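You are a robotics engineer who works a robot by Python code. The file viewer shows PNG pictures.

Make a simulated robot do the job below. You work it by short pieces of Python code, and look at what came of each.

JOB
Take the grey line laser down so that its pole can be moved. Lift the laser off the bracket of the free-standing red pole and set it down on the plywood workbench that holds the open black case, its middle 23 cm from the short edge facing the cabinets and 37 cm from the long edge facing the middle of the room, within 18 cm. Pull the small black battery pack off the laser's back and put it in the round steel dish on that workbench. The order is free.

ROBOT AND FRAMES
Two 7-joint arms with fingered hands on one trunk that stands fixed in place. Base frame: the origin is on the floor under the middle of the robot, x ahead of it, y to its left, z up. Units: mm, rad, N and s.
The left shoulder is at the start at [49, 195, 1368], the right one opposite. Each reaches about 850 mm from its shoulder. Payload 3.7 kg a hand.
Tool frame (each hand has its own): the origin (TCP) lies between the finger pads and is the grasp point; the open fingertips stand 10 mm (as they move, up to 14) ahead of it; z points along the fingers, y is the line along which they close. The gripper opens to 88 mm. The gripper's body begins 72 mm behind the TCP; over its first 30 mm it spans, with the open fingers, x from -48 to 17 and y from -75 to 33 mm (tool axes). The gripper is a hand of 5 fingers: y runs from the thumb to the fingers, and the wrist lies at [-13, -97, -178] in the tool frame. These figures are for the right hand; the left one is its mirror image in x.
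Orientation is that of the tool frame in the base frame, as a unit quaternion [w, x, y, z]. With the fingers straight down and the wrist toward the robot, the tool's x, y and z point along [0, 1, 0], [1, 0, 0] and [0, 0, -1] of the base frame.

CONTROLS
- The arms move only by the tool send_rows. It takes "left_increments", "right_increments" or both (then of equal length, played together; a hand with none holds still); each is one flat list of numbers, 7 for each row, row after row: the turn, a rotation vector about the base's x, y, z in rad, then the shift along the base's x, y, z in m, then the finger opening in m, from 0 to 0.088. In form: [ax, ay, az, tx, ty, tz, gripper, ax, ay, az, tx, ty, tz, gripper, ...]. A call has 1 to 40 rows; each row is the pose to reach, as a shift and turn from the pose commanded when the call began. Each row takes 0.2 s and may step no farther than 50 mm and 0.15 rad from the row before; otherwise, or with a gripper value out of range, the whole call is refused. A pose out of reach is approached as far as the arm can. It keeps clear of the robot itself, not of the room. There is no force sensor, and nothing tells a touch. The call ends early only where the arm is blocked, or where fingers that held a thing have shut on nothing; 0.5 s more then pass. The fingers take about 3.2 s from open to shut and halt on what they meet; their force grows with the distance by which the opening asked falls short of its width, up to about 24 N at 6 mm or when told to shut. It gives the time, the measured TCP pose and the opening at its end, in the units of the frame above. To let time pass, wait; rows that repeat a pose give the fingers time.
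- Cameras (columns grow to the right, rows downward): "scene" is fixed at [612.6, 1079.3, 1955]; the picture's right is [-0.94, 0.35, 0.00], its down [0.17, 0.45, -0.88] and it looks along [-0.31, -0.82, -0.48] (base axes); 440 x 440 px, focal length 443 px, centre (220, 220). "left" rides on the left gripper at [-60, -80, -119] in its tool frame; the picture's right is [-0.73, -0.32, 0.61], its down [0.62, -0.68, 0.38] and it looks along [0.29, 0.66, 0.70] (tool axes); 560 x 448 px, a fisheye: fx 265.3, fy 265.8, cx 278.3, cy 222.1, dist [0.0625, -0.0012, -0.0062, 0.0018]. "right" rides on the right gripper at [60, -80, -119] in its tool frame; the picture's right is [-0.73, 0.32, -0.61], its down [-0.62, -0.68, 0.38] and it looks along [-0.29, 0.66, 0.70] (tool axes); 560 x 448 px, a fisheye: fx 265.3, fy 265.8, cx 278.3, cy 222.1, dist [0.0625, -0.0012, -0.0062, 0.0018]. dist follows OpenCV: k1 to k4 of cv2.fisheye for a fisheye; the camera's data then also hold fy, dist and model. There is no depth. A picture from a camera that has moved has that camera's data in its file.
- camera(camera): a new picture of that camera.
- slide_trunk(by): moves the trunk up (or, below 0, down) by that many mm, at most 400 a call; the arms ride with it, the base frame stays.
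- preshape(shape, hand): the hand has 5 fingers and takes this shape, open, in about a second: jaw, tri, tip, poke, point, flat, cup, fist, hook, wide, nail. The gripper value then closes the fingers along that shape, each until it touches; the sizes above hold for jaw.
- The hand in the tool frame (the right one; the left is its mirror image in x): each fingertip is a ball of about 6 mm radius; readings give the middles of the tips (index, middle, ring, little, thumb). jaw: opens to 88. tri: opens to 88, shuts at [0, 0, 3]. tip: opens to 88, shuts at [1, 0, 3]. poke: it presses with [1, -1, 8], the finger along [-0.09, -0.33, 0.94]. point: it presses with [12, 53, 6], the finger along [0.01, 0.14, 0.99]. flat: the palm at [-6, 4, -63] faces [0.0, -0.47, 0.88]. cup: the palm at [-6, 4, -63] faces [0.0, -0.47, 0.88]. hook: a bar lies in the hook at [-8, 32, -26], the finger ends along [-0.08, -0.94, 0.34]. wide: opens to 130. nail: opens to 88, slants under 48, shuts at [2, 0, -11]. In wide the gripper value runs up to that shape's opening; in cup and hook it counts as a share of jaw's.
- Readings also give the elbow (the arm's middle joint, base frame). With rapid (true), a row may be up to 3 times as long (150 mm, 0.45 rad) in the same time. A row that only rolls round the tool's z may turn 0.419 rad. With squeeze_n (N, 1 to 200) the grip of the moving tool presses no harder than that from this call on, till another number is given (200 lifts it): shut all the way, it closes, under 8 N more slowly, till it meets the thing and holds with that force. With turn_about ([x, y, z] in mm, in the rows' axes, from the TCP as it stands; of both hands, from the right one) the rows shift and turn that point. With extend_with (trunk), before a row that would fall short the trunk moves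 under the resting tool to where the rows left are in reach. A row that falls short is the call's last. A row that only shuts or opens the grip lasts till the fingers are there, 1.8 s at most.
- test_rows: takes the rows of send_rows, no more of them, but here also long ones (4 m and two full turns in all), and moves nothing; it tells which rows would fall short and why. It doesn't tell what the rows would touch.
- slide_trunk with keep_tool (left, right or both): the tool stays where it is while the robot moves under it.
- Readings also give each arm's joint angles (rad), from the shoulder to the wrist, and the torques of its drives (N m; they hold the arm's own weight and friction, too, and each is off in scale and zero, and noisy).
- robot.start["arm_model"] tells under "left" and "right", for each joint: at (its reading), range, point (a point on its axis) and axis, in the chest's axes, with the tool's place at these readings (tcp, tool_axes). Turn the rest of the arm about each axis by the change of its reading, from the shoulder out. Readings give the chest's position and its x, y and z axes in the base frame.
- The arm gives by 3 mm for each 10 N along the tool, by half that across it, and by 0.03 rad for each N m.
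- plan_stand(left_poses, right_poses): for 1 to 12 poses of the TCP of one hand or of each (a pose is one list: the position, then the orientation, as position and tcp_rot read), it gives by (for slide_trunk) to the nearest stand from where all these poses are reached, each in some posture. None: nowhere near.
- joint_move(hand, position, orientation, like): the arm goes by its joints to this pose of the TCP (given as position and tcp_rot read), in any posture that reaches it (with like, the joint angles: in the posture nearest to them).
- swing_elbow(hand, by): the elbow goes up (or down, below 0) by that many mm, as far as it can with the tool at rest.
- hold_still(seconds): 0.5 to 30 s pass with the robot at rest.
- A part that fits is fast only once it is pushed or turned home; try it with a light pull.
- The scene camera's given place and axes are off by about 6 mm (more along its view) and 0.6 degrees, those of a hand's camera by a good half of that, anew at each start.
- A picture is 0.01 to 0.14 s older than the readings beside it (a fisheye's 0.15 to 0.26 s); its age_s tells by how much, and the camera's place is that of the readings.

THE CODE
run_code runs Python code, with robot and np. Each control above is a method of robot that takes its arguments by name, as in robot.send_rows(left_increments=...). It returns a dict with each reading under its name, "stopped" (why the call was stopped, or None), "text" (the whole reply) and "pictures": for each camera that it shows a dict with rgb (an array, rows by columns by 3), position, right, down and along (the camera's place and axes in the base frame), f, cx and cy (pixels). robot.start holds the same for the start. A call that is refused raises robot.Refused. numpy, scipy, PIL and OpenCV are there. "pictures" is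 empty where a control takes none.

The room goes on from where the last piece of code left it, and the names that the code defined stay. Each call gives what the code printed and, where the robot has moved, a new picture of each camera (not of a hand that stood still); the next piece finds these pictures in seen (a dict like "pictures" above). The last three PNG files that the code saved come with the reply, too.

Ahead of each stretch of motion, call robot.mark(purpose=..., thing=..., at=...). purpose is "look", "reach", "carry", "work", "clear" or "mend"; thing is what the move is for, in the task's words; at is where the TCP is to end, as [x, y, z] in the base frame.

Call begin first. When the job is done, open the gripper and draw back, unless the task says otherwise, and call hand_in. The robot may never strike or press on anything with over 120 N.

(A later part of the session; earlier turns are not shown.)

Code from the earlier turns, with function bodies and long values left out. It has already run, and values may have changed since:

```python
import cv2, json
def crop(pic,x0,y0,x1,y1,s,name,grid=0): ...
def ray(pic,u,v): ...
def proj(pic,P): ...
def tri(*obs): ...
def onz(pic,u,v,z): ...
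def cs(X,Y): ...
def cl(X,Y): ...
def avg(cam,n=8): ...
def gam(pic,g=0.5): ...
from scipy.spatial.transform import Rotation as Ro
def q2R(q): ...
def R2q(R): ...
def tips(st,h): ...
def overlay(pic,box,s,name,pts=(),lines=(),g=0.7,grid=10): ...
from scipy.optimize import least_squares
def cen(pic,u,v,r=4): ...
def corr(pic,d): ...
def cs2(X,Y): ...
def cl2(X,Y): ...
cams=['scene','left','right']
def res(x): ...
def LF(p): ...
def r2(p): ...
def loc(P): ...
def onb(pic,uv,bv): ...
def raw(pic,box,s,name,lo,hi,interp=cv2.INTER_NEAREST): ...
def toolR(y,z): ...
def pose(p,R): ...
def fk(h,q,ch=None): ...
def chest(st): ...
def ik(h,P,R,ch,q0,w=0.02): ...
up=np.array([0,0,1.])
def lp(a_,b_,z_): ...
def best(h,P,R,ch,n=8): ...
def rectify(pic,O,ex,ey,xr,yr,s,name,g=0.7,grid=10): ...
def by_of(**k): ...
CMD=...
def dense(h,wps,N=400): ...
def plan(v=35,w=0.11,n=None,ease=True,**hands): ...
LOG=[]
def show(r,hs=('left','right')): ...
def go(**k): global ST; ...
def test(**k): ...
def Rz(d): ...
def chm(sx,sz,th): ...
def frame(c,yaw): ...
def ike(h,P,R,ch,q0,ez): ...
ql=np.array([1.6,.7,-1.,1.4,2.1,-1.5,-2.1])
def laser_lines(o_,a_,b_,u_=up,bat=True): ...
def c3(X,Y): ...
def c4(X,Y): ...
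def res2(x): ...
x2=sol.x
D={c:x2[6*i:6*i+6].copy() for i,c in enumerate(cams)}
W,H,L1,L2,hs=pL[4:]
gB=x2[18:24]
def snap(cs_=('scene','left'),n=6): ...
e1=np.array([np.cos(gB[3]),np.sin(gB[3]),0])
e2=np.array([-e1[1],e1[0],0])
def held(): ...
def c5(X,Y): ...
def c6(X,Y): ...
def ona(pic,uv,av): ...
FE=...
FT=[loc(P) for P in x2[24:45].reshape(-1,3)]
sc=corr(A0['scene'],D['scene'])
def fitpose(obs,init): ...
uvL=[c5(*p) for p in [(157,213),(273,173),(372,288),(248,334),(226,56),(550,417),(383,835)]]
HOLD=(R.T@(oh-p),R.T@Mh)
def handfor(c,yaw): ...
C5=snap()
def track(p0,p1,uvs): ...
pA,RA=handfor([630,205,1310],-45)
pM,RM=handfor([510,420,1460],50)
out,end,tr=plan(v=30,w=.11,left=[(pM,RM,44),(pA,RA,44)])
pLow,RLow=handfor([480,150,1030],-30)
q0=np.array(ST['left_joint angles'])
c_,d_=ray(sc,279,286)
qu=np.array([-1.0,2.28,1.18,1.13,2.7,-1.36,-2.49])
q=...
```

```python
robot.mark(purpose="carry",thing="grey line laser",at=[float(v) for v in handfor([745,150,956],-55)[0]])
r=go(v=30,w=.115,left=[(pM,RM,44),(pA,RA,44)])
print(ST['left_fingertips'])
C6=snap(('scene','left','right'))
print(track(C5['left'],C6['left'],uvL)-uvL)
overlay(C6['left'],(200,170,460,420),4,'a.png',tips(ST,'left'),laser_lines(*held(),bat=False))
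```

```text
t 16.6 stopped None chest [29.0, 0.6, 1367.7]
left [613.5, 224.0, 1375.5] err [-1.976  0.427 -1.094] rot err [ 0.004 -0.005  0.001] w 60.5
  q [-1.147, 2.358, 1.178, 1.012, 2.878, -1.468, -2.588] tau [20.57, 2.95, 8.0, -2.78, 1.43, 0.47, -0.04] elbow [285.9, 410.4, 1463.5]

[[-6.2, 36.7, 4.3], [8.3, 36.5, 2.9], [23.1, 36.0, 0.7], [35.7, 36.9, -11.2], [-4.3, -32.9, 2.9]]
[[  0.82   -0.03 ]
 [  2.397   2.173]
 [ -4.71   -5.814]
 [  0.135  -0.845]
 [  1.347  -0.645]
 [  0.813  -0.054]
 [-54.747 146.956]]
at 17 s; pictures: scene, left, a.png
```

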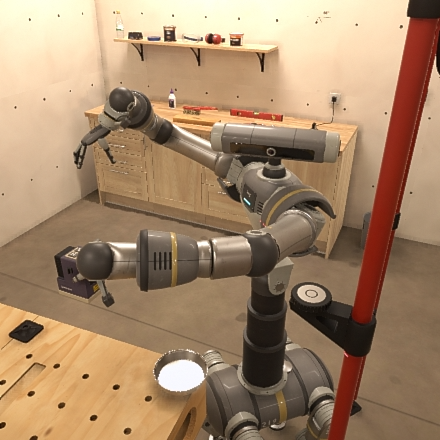

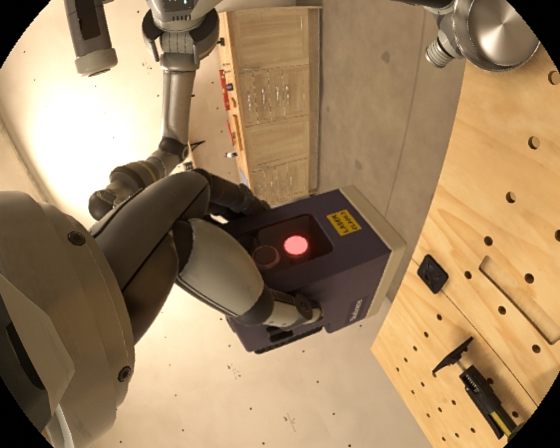

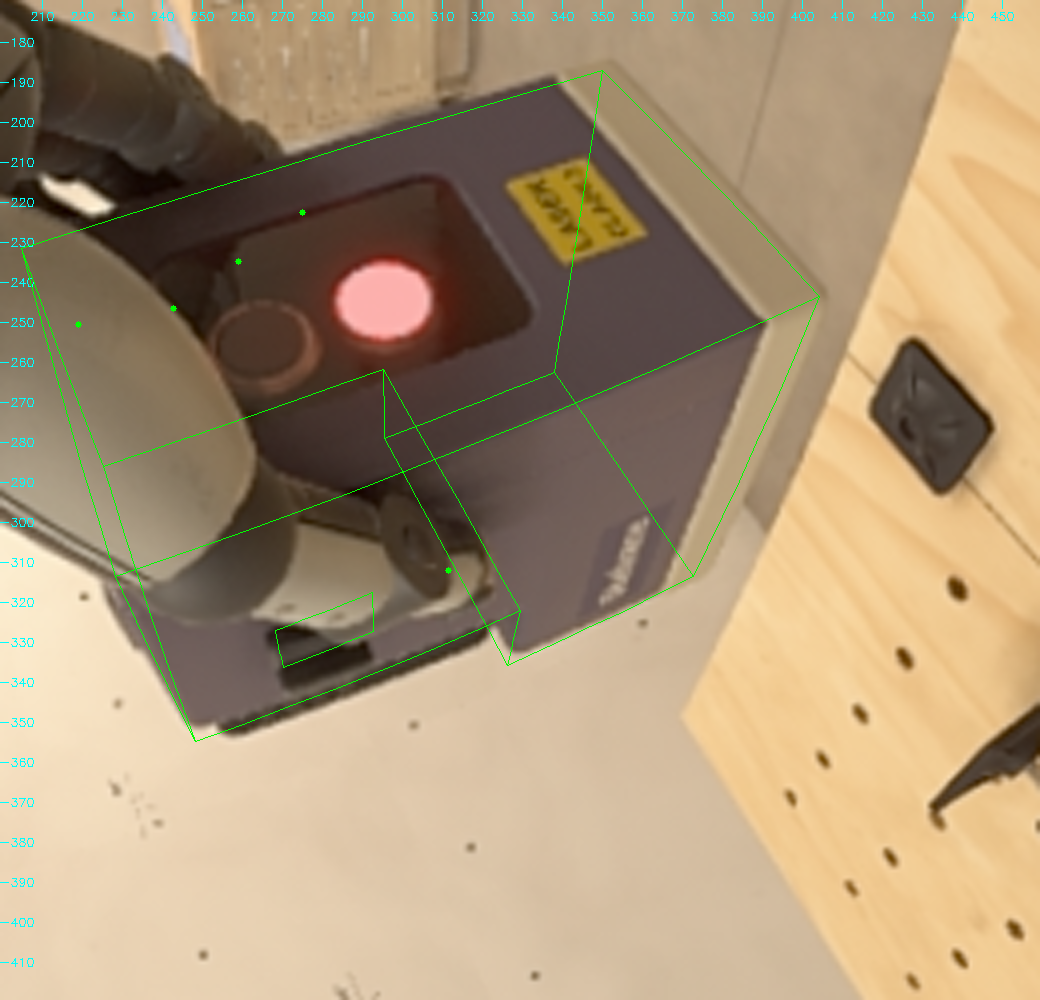

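```python
S6=ST
r=robot.slide_trunk(by=-245); ST=r; LOG.append(r); print(r['text'])
```

```text
time_s: 17.1
left_position: [613.6, 224.0, 1375.0]
left_tcp_rot: [0.159, 0.814, -0.376, 0.414]
left_gripper_width: 60.5
left_shape: jaw
left_fingertips: [[-6.2, 36.7, 4.3], [8.3, 36.5, 2.9], [23.1, 36.0, 0.7], [35.7, 36.9, -11.2], [-4.3, -32.9, 2.9]]
left_joint angles: [-1.148, 2.356, 1.178, 1.014, 2.878, -1.466, -2.588]
left_joint torques: [21.35, 2.97, 8.04, -2.9, 1.51, 0.39, 0.03]
left_elbow: [286.5, 414.3, 1461.2]
left hand out of reach, approached as far as the arm can: row 1
right_position: [534.1, -194.9, 1462.6]
right_tcp_rot: [0.0, 0.707, 0.707, 0.0]
right_gripper_width: 87.7
right_shape: jaw
right_fingertips: [[5.3, 49.1, 2.1], [-9.5, 49.7, 2.7], [-23.8, 49.9, 0.5], [-35.2, 48.1, -16.3], [-0.9, -49.7, 0.8]]
right_joint angles: [1.929, 0.794, -1.216, 1.679, 1.388, -1.737, 0.834]
right_joint torques: [13.96, -2.4, 6.2, -1.39, -0.47, 0.4, 0.1]
right_elbow: [280.1, -414.7, 1465.5]
trunk travel left (down, up): [-383.0, 33.0]
chest position: [29.1, 0.5, 1367.7]
chest axes: [[1.0, 0.0, 0.0031], [0.0, 1.0, -0.0002], [-0.0031, 0.0002, 1.0]]
at 17 s; pictures: scene
```

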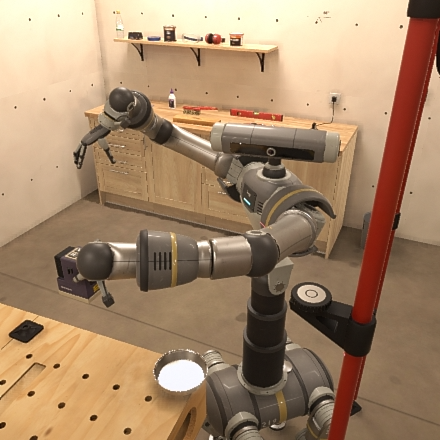

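```python
def ikm(P,R,ch,q0):
    def f(q):
        p,r,pts=fk('left',q,ch); return np.r_[(p-P)/100,Ro.from_matrix(r@R.T).as_rotvec()*2,0.3*((q[0]+1.152)-(2.862-q[4]))]
    s=least_squares(f,q0,max_nfev=60); return s.x,np.linalg.norm(s.fun[:6])*100
qn=np.array(ST['left_joint angles'])
for c,yaw in (([630,205,1310],-45),([630,205,1340],-45),([630,205,1310],-30),([630,205,1310],-15),([600,205,1310],-45),([630,160,1310],-45),([630,160,1310],-30),([620,160,1330],-30),([630,150,1320],-20)):
    p,R=handfor(c,yaw); s_=''
    for dz,ch in ((0,chest(ST)),(-100,chm(79,1268,6)),(-245,chm(200,1123,29))):
        q,e=ikm(p+[0,0,dz],R,ch,qn); s_+=' | %d m=%.3f'%(e,q[0]+1.152)
    print(c,yaw,s_,np.round(q,2))
```

```text
[630, 205, 1310] -45  | 0 m=-0.011 | 0 m=0.085 | 0 m=0.283 [-0.87  1.88  1.72  1.75  2.58 -1.33 -2.2 ]
[630, 205, 1340] -45  | 0 m=0.010 | 0 m=0.103 | 0 m=0.288 [-0.86  1.92  1.81  1.71  2.57 -1.39 -2.13]
[630, 205, 1310] -30  | 0 m=0.084 | 0 m=0.180 | 0 m=0.410 [-0.74  1.79  1.61  1.94  2.45 -1.08 -1.95]
[630, 205, 1310] -15  | 0 m=0.223 | 0 m=0.339 | 0 m=0.651 [-0.5   1.73  1.39  2.12  2.21 -0.87 -1.59]
[600, 205, 1310] -45  | 0 m=0.029 | 0 m=0.112 | 0 m=0.276 [-0.88  1.81  1.75  1.86  2.59 -1.31 -2.17]
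[630, 160, 1310] -45  | 0 m=-0.006 | 0 m=0.087 | 0 m=0.305 [-0.85  1.94  1.7   1.82  2.56 -1.22 -2.13]
[630, 160, 1310] -30  | 0 m=0.090 | 0 m=0.189 | 0 m=0.455 [-0.7   1.86  1.56  2.01  2.41 -0.96 -1.86]
[620, 160, 1330] -30  | 0 m=0.119 | 0 m=0.214 | 0 m=0.457 [-0.69  1.85  1.63  2.02  2.4  -1.   -1.8 ]
[630, 150, 1320] -20  | 0 m=0.189 | 0 m=0.301 | 0 m=0.631 [-0.52  1.86  1.42  2.12  2.23 -0.81 -1.56]
at 17 s; pictures: none, as the robot has not moved
```

```python
pB,RB=handfor([635,180,1312],-24)
robot.mark(purpose="mend",thing="grey line laser",at=[float(v) for v in pB])
r=go(v=20,w=.12,left=[(pB,RB,44)])
robot.mark(purpose="carry",thing="grey line laser",at=[float(v) for v in handfor([745,150,956],-55)[0]])
S7=ST
r=robot.slide_trunk(by=-245); ST=r; LOG.append(r); print(r['text'])
```

```text
t 18.7 stopped None chest [28.9, 0.5, 1367.7]
left [612.5, 192.0, 1378.6] err [-2.284 -0.134  0.006] rot err [0.008 0.001 0.001] w 60.7
  q [-0.991, 2.238, 1.079, 1.431, 2.752, -0.93, -2.227] tau [19.12, 3.95, 9.51, -3.79, 1.0, 0.82, -0.05] elbow [245.8, 439.9, 1481.1]

time_s: 22.3
left_position: [610.5, 190.1, 1134.2]
left_tcp_rot: [0.083, 0.868, -0.218, 0.438]
left_gripper_width: 60.3
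left_shape: jaw
left_fingertips: [[-6.2, 36.2, 4.4], [8.8, 35.6, 3.4], [23.1, 36.0, 0.7], [36.2, 38.1, -10.7], [-5.1, -32.8, 3.0]]
left_joint angles: [-0.346, 1.848, 1.201, 2.009, 2.435, -0.888, -1.824]
left_joint torques: [12.08, 7.17, 8.71, -3.7, 0.66, 1.47, -0.04]
left_elbow: [289.8, 505.7, 1184.6]
right_position: [531.7, -193.8, 1219.3]
right_tcp_rot: [-0.001, 0.708, 0.707, 0.001]
right_gripper_width: 87.7
right_shape: jaw
right_fingertips: [[5.3, 49.1, 2.1], [-9.5, 49.7, 2.7], [-23.8, 49.9, 0.5], [-35.2, 48.1, -16.3], [-0.9, -49.7, 0.8]]
right_joint angles: [2.403, 0.915, -0.911, 2.096, 1.602, -2.014, 1.126]
right_joint torques: [10.1, -1.55, 3.93, -2.62, -0.62, 0.35, 0.02]
right_elbow: [400.0, -443.6, 1201.3]
trunk travel left (down, up): [-138.0, 278.0]
chest position: [174.6, 0.1, 1122.9]
chest axes: [[0.8746, -0.0001, -0.4848], [0.0, 1.0, -0.0002], [0.4848, 0.0002, 0.8746]]
at 22 s; pictures: scene, right, left
```

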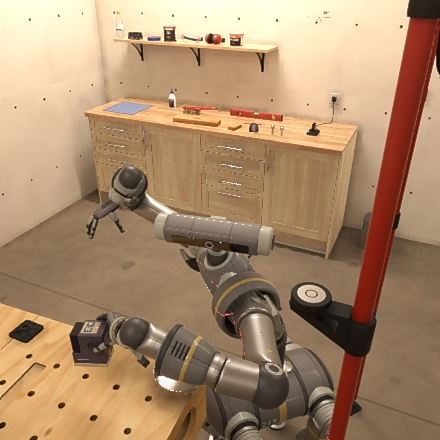

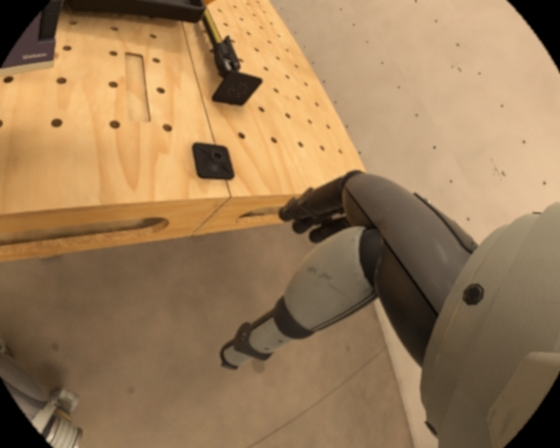

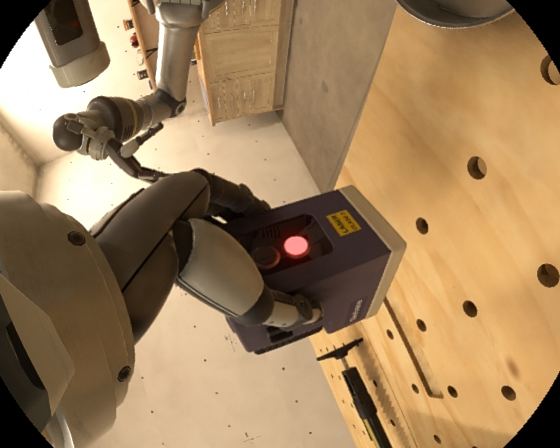

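```python
S8=ST
A8={c:avg(c,6) for c in cams}; C8={c:corr(A8[c],D[c]) for c in cams}
for h,off in (('left',[-60,-80,-119]),('right',[60,-80,-119])):
    print(h,CMD[h][0]-[0,0,245],ST[h+'_position'],A8[h]['position']-CMD[h][1]@off,fk(h,ST[h+'_joint angles'],chest(ST))[0],Ro.from_matrix(q2R(ST[h+'_tcp_rot'])@CMD[h][1].T).as_rotvec())
    CMD[h]=(CMD[h][0]-[0,0,245],CMD[h][1])
for c,n in (('left','a.png'),('right','b.png'),('scene','c.png')):
    rectify(C8[c],gB[:3],e1,-e2,(-120,560),(-340,180),1.5,n,g=1,grid=50)
```

```text
left [ 614.784  192.134 1133.594] [610.5, 190.1, 1134.2] [ 611.774  190.491 1133.629] [ 610.6    192.019 1134.723] [-0.001 -0.003  0.006]
right [ 532.7 -194.5 1216.8] [531.7, -193.8, 1219.3] [ 530.7 -194.6 1219.6] [ 530.465 -194.481 1218.138] [ 0.003  0.    -0.001]
at 22 s; pictures: a.png, b.png, c.png
```

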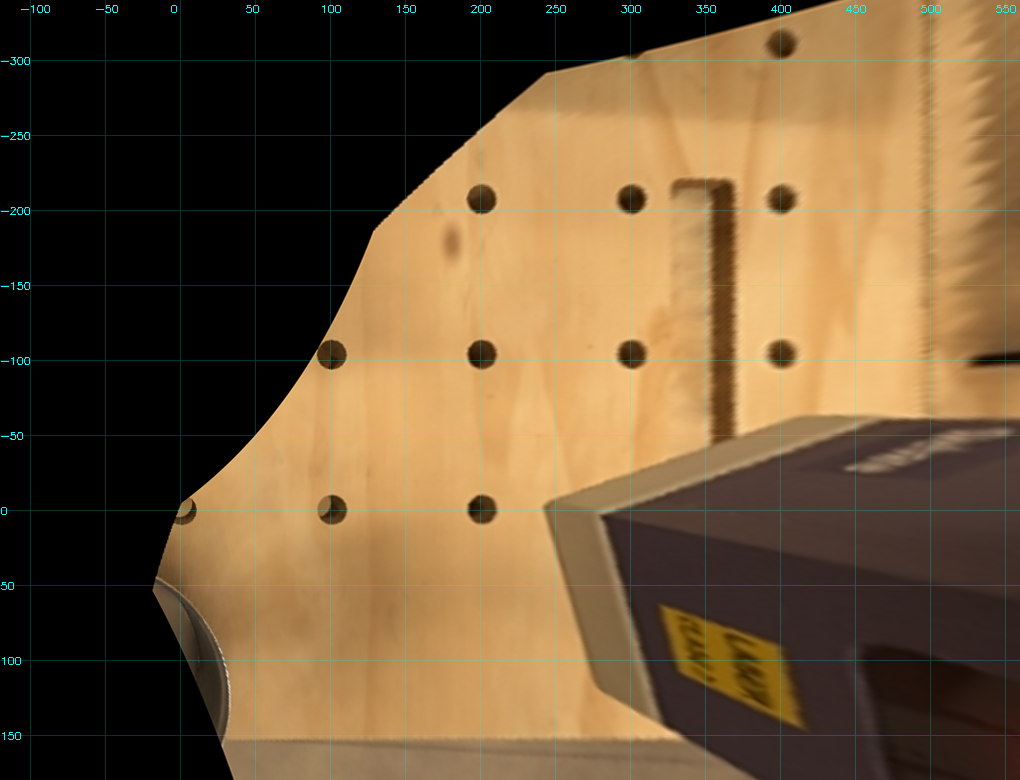

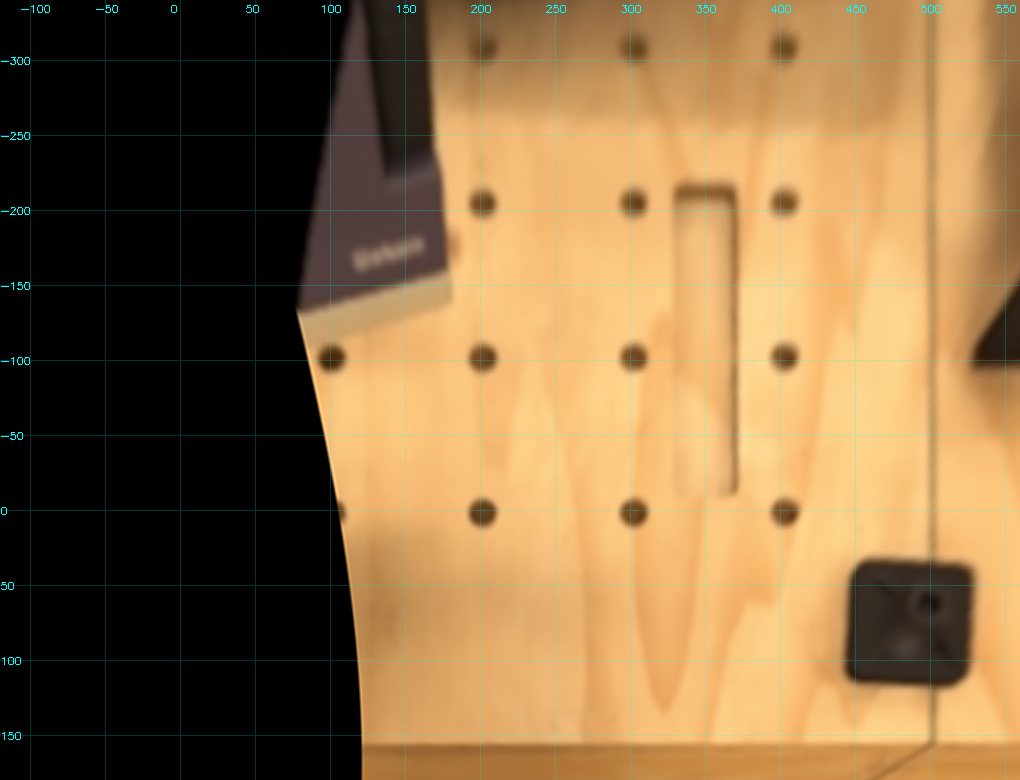

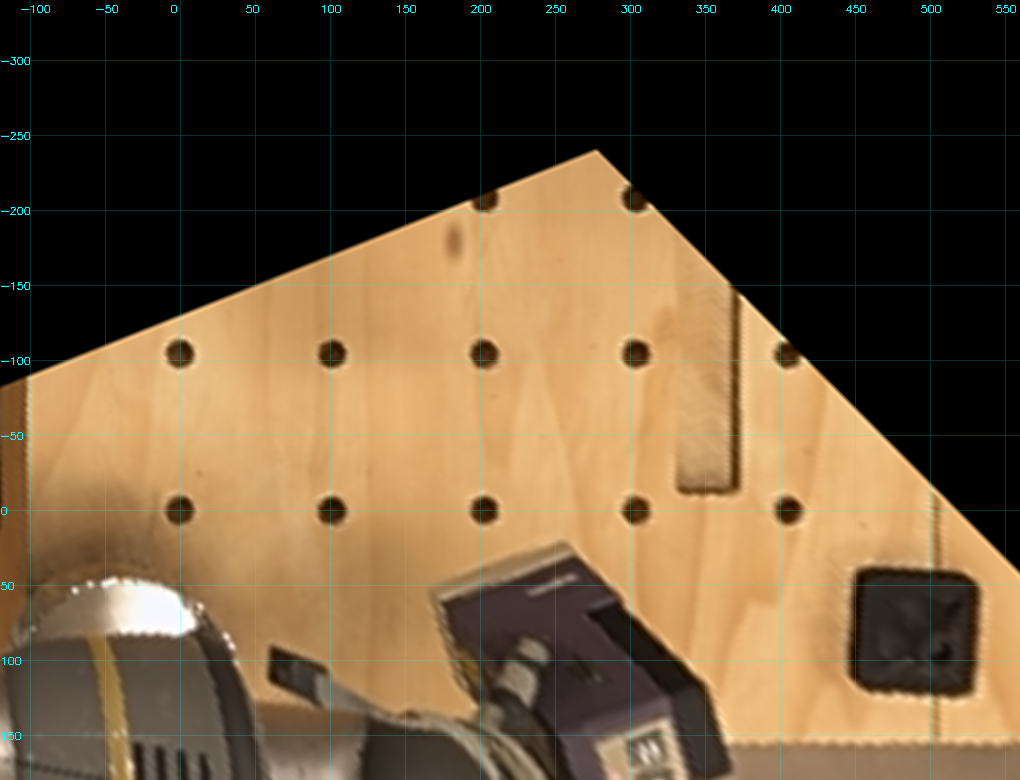

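```python
def holeuv(pic,i,j):
    c=gB[:3]+gB[4]*i*e1+gB[5]*j*e2
    xs=np.arange(-22,22.01,.5); X,Y=np.meshgrid(xs,xs); uv=proj(pic,c+X.reshape(-1,1)*e1+Y.reshape(-1,1)*e2).astype(np.float32)
    im=cv2.remap(pic['f32'][:,:,0],uv[:,0].reshape(X.shape),uv[:,1].reshape(X.shape),cv2.INTER_LINEAR)
    m=(im<0.8*np.median(im)).astype(np.uint8); n,lab,st,ce=cv2.connectedComponentsWithStats(m); k=1+np.argmax(st[1:,4])
    hull=cv2.convexHull(np.argwhere(lab==k)[:,::-1].astype(np.int32)); Mo=cv2.moments(hull)
    return proj(pic,c+(Mo['m10']/Mo['m00']*.5-22)*e1+(Mo['m01']/Mo['m00']*.5-22)*e2)[0]
extra=[('left',A8['left'],{k:holeuv(C8['left'],*k) for k in [(1,0),(2,0),(2,1),(3,1),(4,1),(2,2),(3,2),(4,2)]}),
('right',A8['right'],{k:holeuv(C8['right'],*k) for k in [(2,0),(3,0),(4,0),(2,1),(3,1),(4,1),(2,2),(3,2),(4,2)]})]
def res3(x):
    r=list(res2(x[:66])); g=x[18:24]; e1=np.array([np.cos(g[3]),np.sin(g[3]),0]); e2=np.array([-e1[1],e1[0],0])
    for k,(c,pic,hs_) in enumerate(extra):
        n_=x[66+6*k:72+6*k]; i=cams.index(c); C=corr(corr(pic,x[6*i:6*i+6]),n_); r+=list(n_/np.array([.7,.7,.7,.002,.002,.002]))
        for (i,j),uv in hs_.items(): r+=list((proj(C,g[:3]+g[4]*i*e1+g[5]*j*e2)[0]-uv)/0.3)
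    return np.array(r)
sol=least_squares(res3,np.r_[x2,np.zeros(12)],x_scale='jac'); x3=sol.x
sd=np.sqrt(np.diag(np.linalg.inv(sol.jac.T@sol.jac)))
print(sol.cost,len(sol.fun)); print(x3[:18].reshape(3,6)*[1,1,1,1000,1000,1000]); print(x3[18:24],sd[18:24]); print(x3[45:54],sd[45:54])
```

```text
43.483363528808006 248
[[  1.348  -1.721 -11.555  -8.214  -3.191  -7.904]
 [  1.018   1.04   -7.549  -1.204   2.764  -3.344]
 [  1.148  -1.8     1.09   -5.682   3.349   0.336]]
[512.671 265.865 953.328  -0.73  101.588 104.866] [0.926 0.909 1.539 0.002 0.229 0.273]
[ 287.001  548.83  1481.844    2.349   58.988  103.467   61.63    87.122   43.658] [0.791 0.914 1.15  0.006 0.62  0.768 0.657 0.777 0.844]
at 22 s; pictures: none, as the robot has not moved
```

```python
D={c:x3[6*i:6*i+6].copy() for i,c in enumerate(cams)}; gB=x3[18:24]; ZB=gB[2]
CMD['left']=(np.array([612.,191.,1134.3]),CMD['left'][1]); CMD['right']=(np.array([531.,-194.4,1218.8]),CMD['right'][1])
CL=gB[:3]+252*e1+70*e2; YAW=-55; print(CL)
pS,RS=handfor(CL,YAW); print(pS,ikm(pS,RS,chest(ST),np.array(ST['left_joint angles'])))
oS,aS,bS=frame(CL,YAW); ps=np.radians(50)
RR=toolR(-bS,-np.sin(ps)*aS-np.cos(ps)*up); PR=oS+76.5*aS+85*up; print(PR)
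mv=dict(v=30,w=.11,left=[(pS+[-12,3,60],RS,44),(pS+up*12,RS,44)],right=[(PR-RR[:,2]*75,RR,76)])
r=test(**mv)
r=test(v=30,w=.11,left=[(pS+[-12,3,60],RS,44),(pS-up*8,RS,44)],right=[(PR-RR[:,2]*75,RR,76),(PR,RR,76),(PR+up*70,RR,76)])
out,end,tr=plan(**mv)
for (p,R),(p2,R2) in zip(tr['left'],tr['right']): print(np.round(p),np.round(p2),round(np.linalg.norm(p-p2)))
```

```text
[747.079 149.861 953.328]
[ 736.     170.674 1019.923] (array([-0.962,  2.345,  1.477,  1.158,  2.672, -1.427, -2.652]), np.float64(2.865854533151441e-13))
[ 765.892  122.993 1038.328]
16 every row is in reach
left fingertips at the last pose, as now bent (base frame): [[706.0, 153.0, 1022.0], [710.0, 146.0, 1034.0], [713.0, 140.0, 1047.0], [710.0, 140.0, 1064.0], [764.0, 190.0, 1027.0]]
right fingertips at the last pose, as now bent (base frame): [[837.0, 107.0, 1087.0], [843.0, 101.0, 1075.0], [850.0, 92.0, 1067.0], [860.0, 74.0, 1067.0], [759.0, 47.0, 1084.0]]
20 every row is in reach
left fingertips at the last pose, as now bent (base frame): [[706.0, 153.0, 1002.0], [710.0, 146.0, 1014.0], [713.0, 140.0, 1027.0], [710.0, 140.0, 1044.0], [764.0, 190.0, 1007.0]]
right fingertips at the last pose, as now bent (base frame): [[805.0, 154.0, 1109.0], [810.0, 148.0, 1097.0], [817.0, 139.0, 1088.0], [827.0, 121.0, 1089.0], [726.0, 94.0, 1105.0]]
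[ 615.  190. 1133.] [ 537. -188. 1216.] 395
[ 623.  189. 1129.] [ 551. -175. 1209.] 380
[ 633.  188. 1124.] [ 570. -155. 1200.] 357
[ 643.  186. 1119.] [ 589. -136. 1190.] 335
[ 654.  185. 1114.] [ 608. -117. 1181.] 312
[ 664.  183. 1109.] [ 627.  -98. 1171.] 290
[ 675.  181. 1104.] [ 646.  -78. 1162.] 268
[ 685.  180. 1099.] [ 665.  -59. 1153.] 246
[ 695.  178. 1094.] [ 684.  -40. 1143.] 224
[ 706.  177. 1089.] [ 703.  -21. 1134.] 202
[ 716.  175. 1082.] [ 722.   -2. 1124.] 181
[ 724.  173. 1072.] [ 741.   18. 1115.] 163
[ 729.  172. 1059.] [ 760.   37. 1106.] 147
[ 733.  172. 1046.] [ 779.   56. 1096.] 134
[ 735.  171. 1036.] [ 793.   70. 1090.] 128
[ 736.  171. 1032.] [ 799.   76. 1087.] 126
at 22 s; pictures: scene
```

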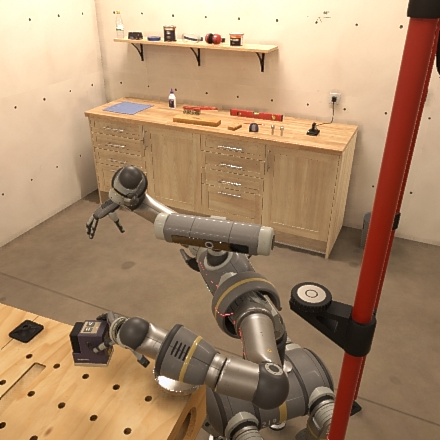

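```python
robot.mark(purpose="carry",thing="grey line laser",at=[float(v) for v in pS])
r=go(**mv); S9=ST
C9=snap(cams)
overlay(C9['left'],(200,170,460,420),4,'a.png',tips(ST,'left'),laser_lines(*held(),bat=False))
overlay(C9['right'],(120,170,340,400),5,'b.png',tips(ST,'right'),laser_lines(*held()))
overlay(C9['right'],(120,170,340,400),5,'c.png',g=.5)
```

```text
t 26.0 stopped None chest [174.9, 0.8, 1123.9]
left [736.6, 170.9, 1029.1] err [ 0.6    0.226 -2.823] rot err [ 0.001 -0.004 -0.001] w 60.4
  q [-0.902, 2.349, 1.395, 1.157, 2.724, -1.421, -2.672] tau [21.53, 1.12, 9.09, -1.66, 1.6, 0.18, 0.0] elbow [443.1, 412.7, 1151.0]
right [799.3, 75.3, 1083.6] err [ 0.454 -0.63  -2.937] rot err [ 0.002  0.002 -0.002] w 76.0
  q [2.0, 0.112, -0.941, 0.689, 1.845, -1.244, 0.157] tau [19.55, 0.34, 4.13, 4.37, 0.33, 0.53, 0.1] elbow [524.1, -205.8, 1105.4]
at 26 s; pictures: scene, right, left, a.png, b.png, c.png
```

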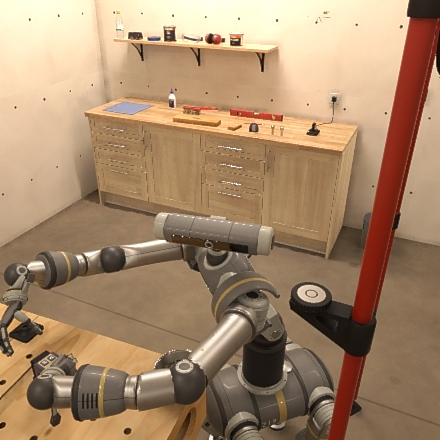

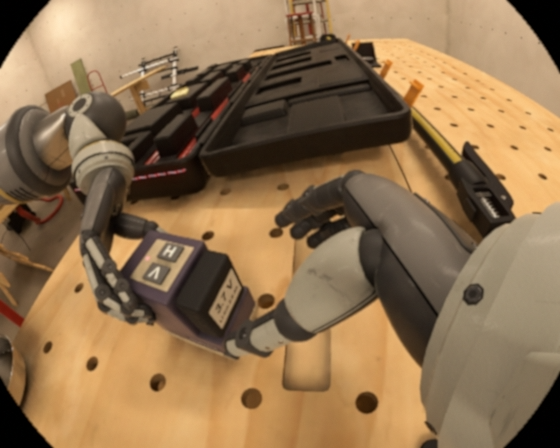

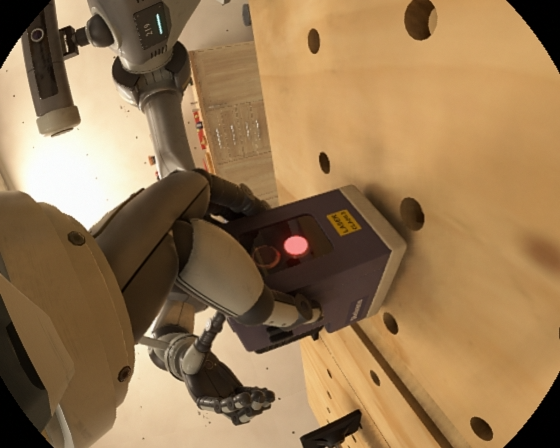

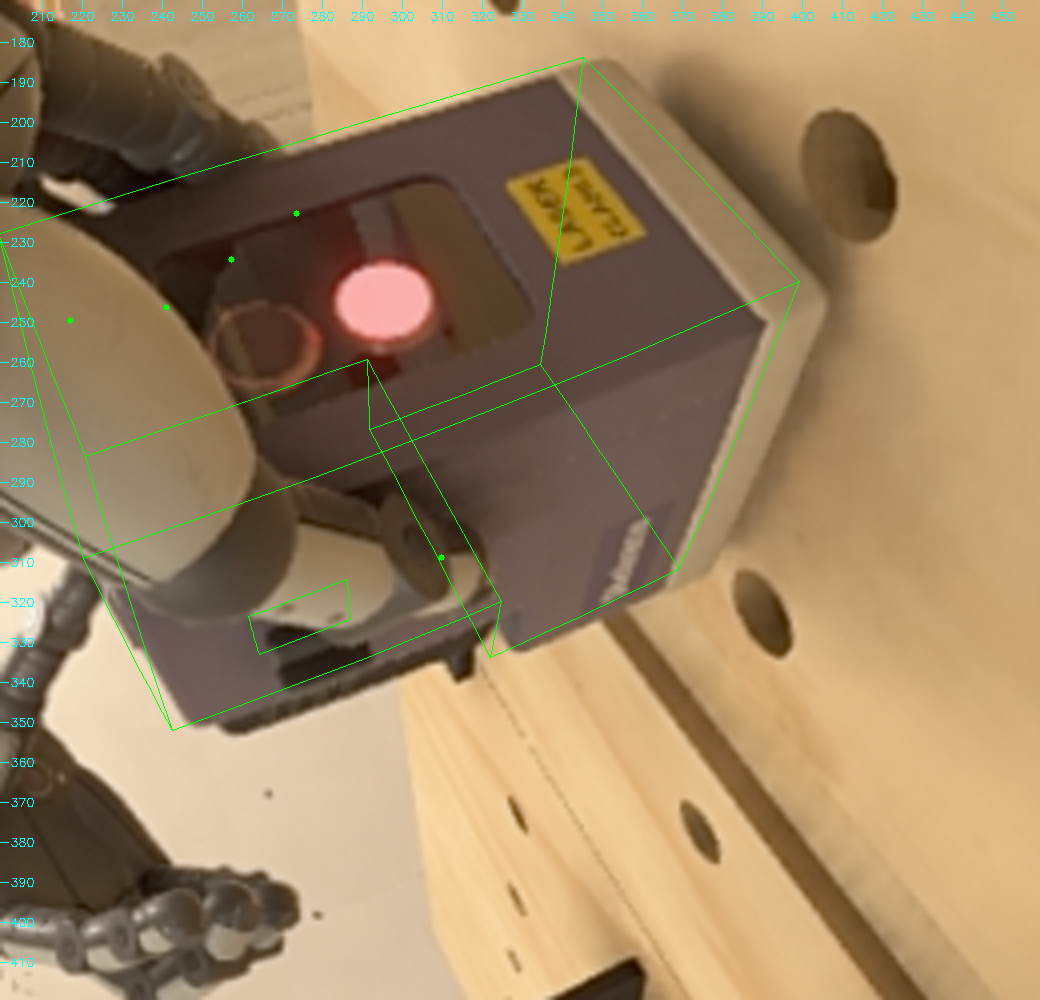

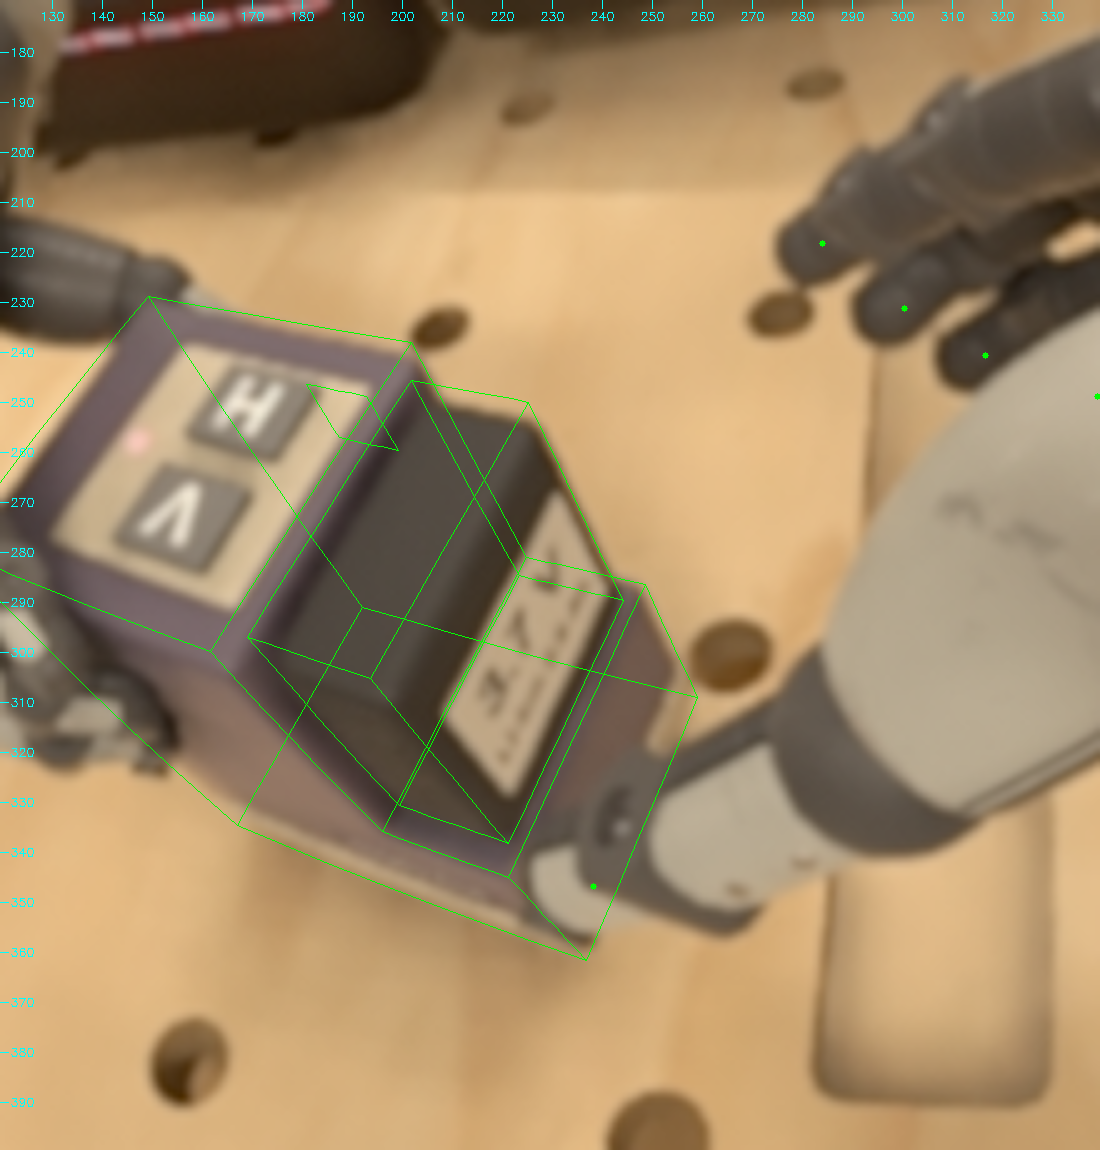

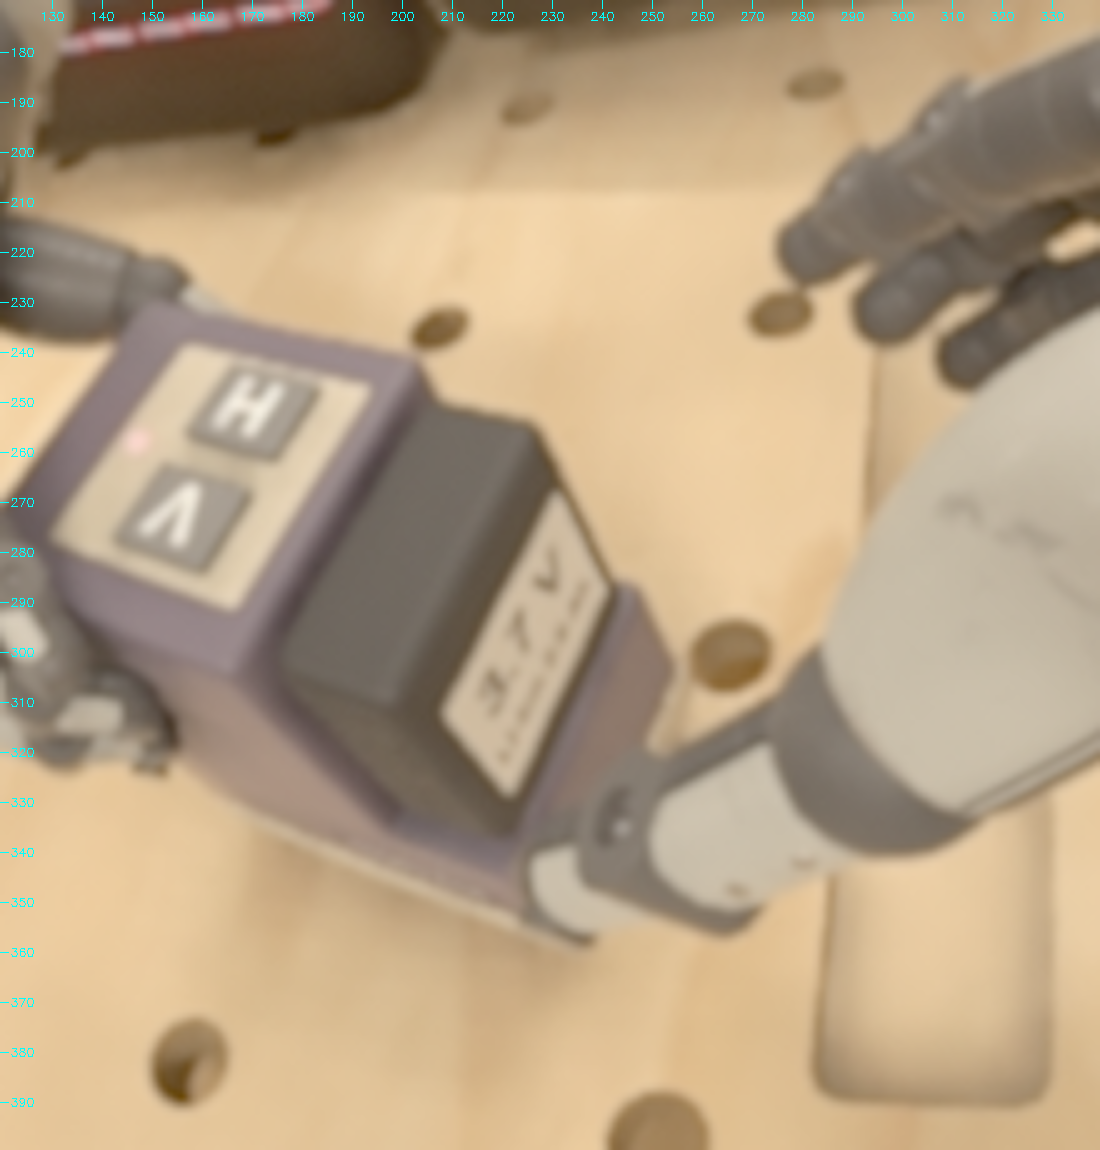

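```python
def c7(X,Y): return (120+X/5-.5,170+Y/5-.5)
def c8(X,Y): return (200+X/4-.5,170+Y/4-.5)
uvL9=[c8(*p) for p in [(506,182),(584,157),(648,236),(566,265),(555,76),(768,320),(672,594)]]
obs=[(C9['left'],q,uv,.6) for q,uv in zip(FE[:6],uvL9)]+[(C9['right'],FT[i],c7(*p),.7) for i,p in enumerate([(135,441),(178,517),(250,409),(49,538),(182,344),(235,613),(374,385)])]
obs+=[(C9['right'],np.array(q),c7(*p),1.) for q,p in [((L1,W/2,hs),(390,833)),((L2,W/2,hs),(512,876)),((L2,-W/2,12.5),(676,668)),((L2,W/2+1,0),(590,948))]]
oh,Mh=fitpose(obs,(held()[0],np.stack([aS,bS,up],1)))
MS=np.stack([aS,bS,up],1)
print(MS.T@(oh-oS),np.degrees(Ro.from_matrix(MS.T@Mh).as_rotvec()))
print([round((oh+Mh@[A,B,-.5])[2]-ZB,1) for A in (0,87) for B in (-30,30)])
print([Mh.T@(t-oh) for t in tips(ST,'left')])
def hit(pic,uv,k,val,o_,M_):
    c,d=ray(pic,*uv); c=M_.T@(c-o_); d=M_.T@d; return c+d*(val-c[k])/d[k]
for p in [(283,655),(388,698),(522,428),(425,408)]: print(hit(C9['right'],c7(*p),2,99.5,oh,Mh))
for p in [(440,716),(510,799),(556,490),(612,594),(515,830),(535,428)]: print(hit(C9['right'],c7(*p),0,85.5,oh,Mh))
```

```text
res [-0.5 -1.1  1.1 -1.1  0.5 -1.1 -1.1 -0.8  0.6 -1.2 -1.5  2.1  0.5  1.5 -0.4 -0.8  0.1 -0.7  1.8  0.2  2.3 -0.5 -1.6 -0.2 -0.6 -0.9  1.  -0.6  1.4
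  0.3  2.3 -1.1  0.   0.9]
[-2.15  -4.922  9.084] [-2.346  1.516  0.73 ]
[np.float64(9.8), np.float64(7.4), np.float64(7.5), np.float64(5.0)]
[array([19.215, 34.503, 59.288]), array([26.558, 35.554, 71.829]), array([33.244, 35.185, 85.268]), array([ 31.5  ,  37.387, 102.533]), array([ 21.372, -33.549,  61.565])]
[65.012 23.023 99.5  ]
[84.218 23.728 99.5  ]
[ 82.225 -22.966  99.5  ]
[ 64.197 -22.633  99.5  ]
[85.5   20.057 87.338]
[85.5   20.253 56.046]
[ 85.5   -20.464  87.532]
[ 85.5   -20.947  54.163]
[85.5   23.36  49.587]
[ 85.5   -22.345 101.328]
at 26 s; pictures: none, as the robot has not moved
```

```python
p,R=CMD['left']
cor=Ro.from_rotvec(MS@np.radians([1.4,-1.0,0])).as_matrix()
ch_=oh+Mh@[43.5,0,60]   # body point at grip height keeps its xy
oE=np.array([ch_[0],ch_[1],ZB])-43.5*aS
PR=oE+76.5*aS+85*up; offR=np.array([-.4,.4,2.6])
robot.mark(purpose="carry",thing="grey line laser",at=[float(v) for v in p-up*12])
r=go(n=6,left=[(p-up*12,cor@R,44)],right=[(PR+offR-RR[:,2]*22,RR,72)]); S10=ST
print(ST['left_fingertips'])
C10=snap(cams)
overlay(C10['left'],(200,170,460,420),4,'a.png',tips(ST,'right'),laser_lines(oE,aS,bS,bat=False))
overlay(C10['right'],(120,170,340,400),5,'b.png',tips(ST,'right'),laser_lines(oE,aS,bS))
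overlay(C10['right'],(120,170,340,400),5,'c.png',g=.5)
```

```text
t 27.5 stopped None chest [175.9, -0.6, 1122.5]
left [735.3, 171.6, 1022.7] err [-0.7    0.926  2.777] rot err [-0.005 -0.001  0.001] w 58.8
  q [-0.899, 2.344, 1.386, 1.175, 2.705, -1.405, -2.672] tau [15.91, 1.1, 4.93, -1.06, -0.2, -0.14, 0.18] elbow [445.1, 413.2, 1149.8]
right [778.4, 110.3, 1052.1] err [ 2.007 -0.882 -2.97 ] rot err [ 0.001 -0.    -0.001] w 72.5
  q [1.927, 0.141, -1.018, 0.881, 1.834, -1.121, 0.264] tau [20.1, -0.55, 5.45, 3.42, 0.38, 0.42, 0.05] elbow [527.0, -214.8, 1080.0]

[[-5.2, 36.3, 3.6], [9.8, 36.6, 4.2], [23.8, 35.9, 0.3], [38.1, 39.3, -11.1], [-4.3, -32.7, 3.0]]
at 28 s; pictures: scene, right, left, a.png, b.png, c.png
```

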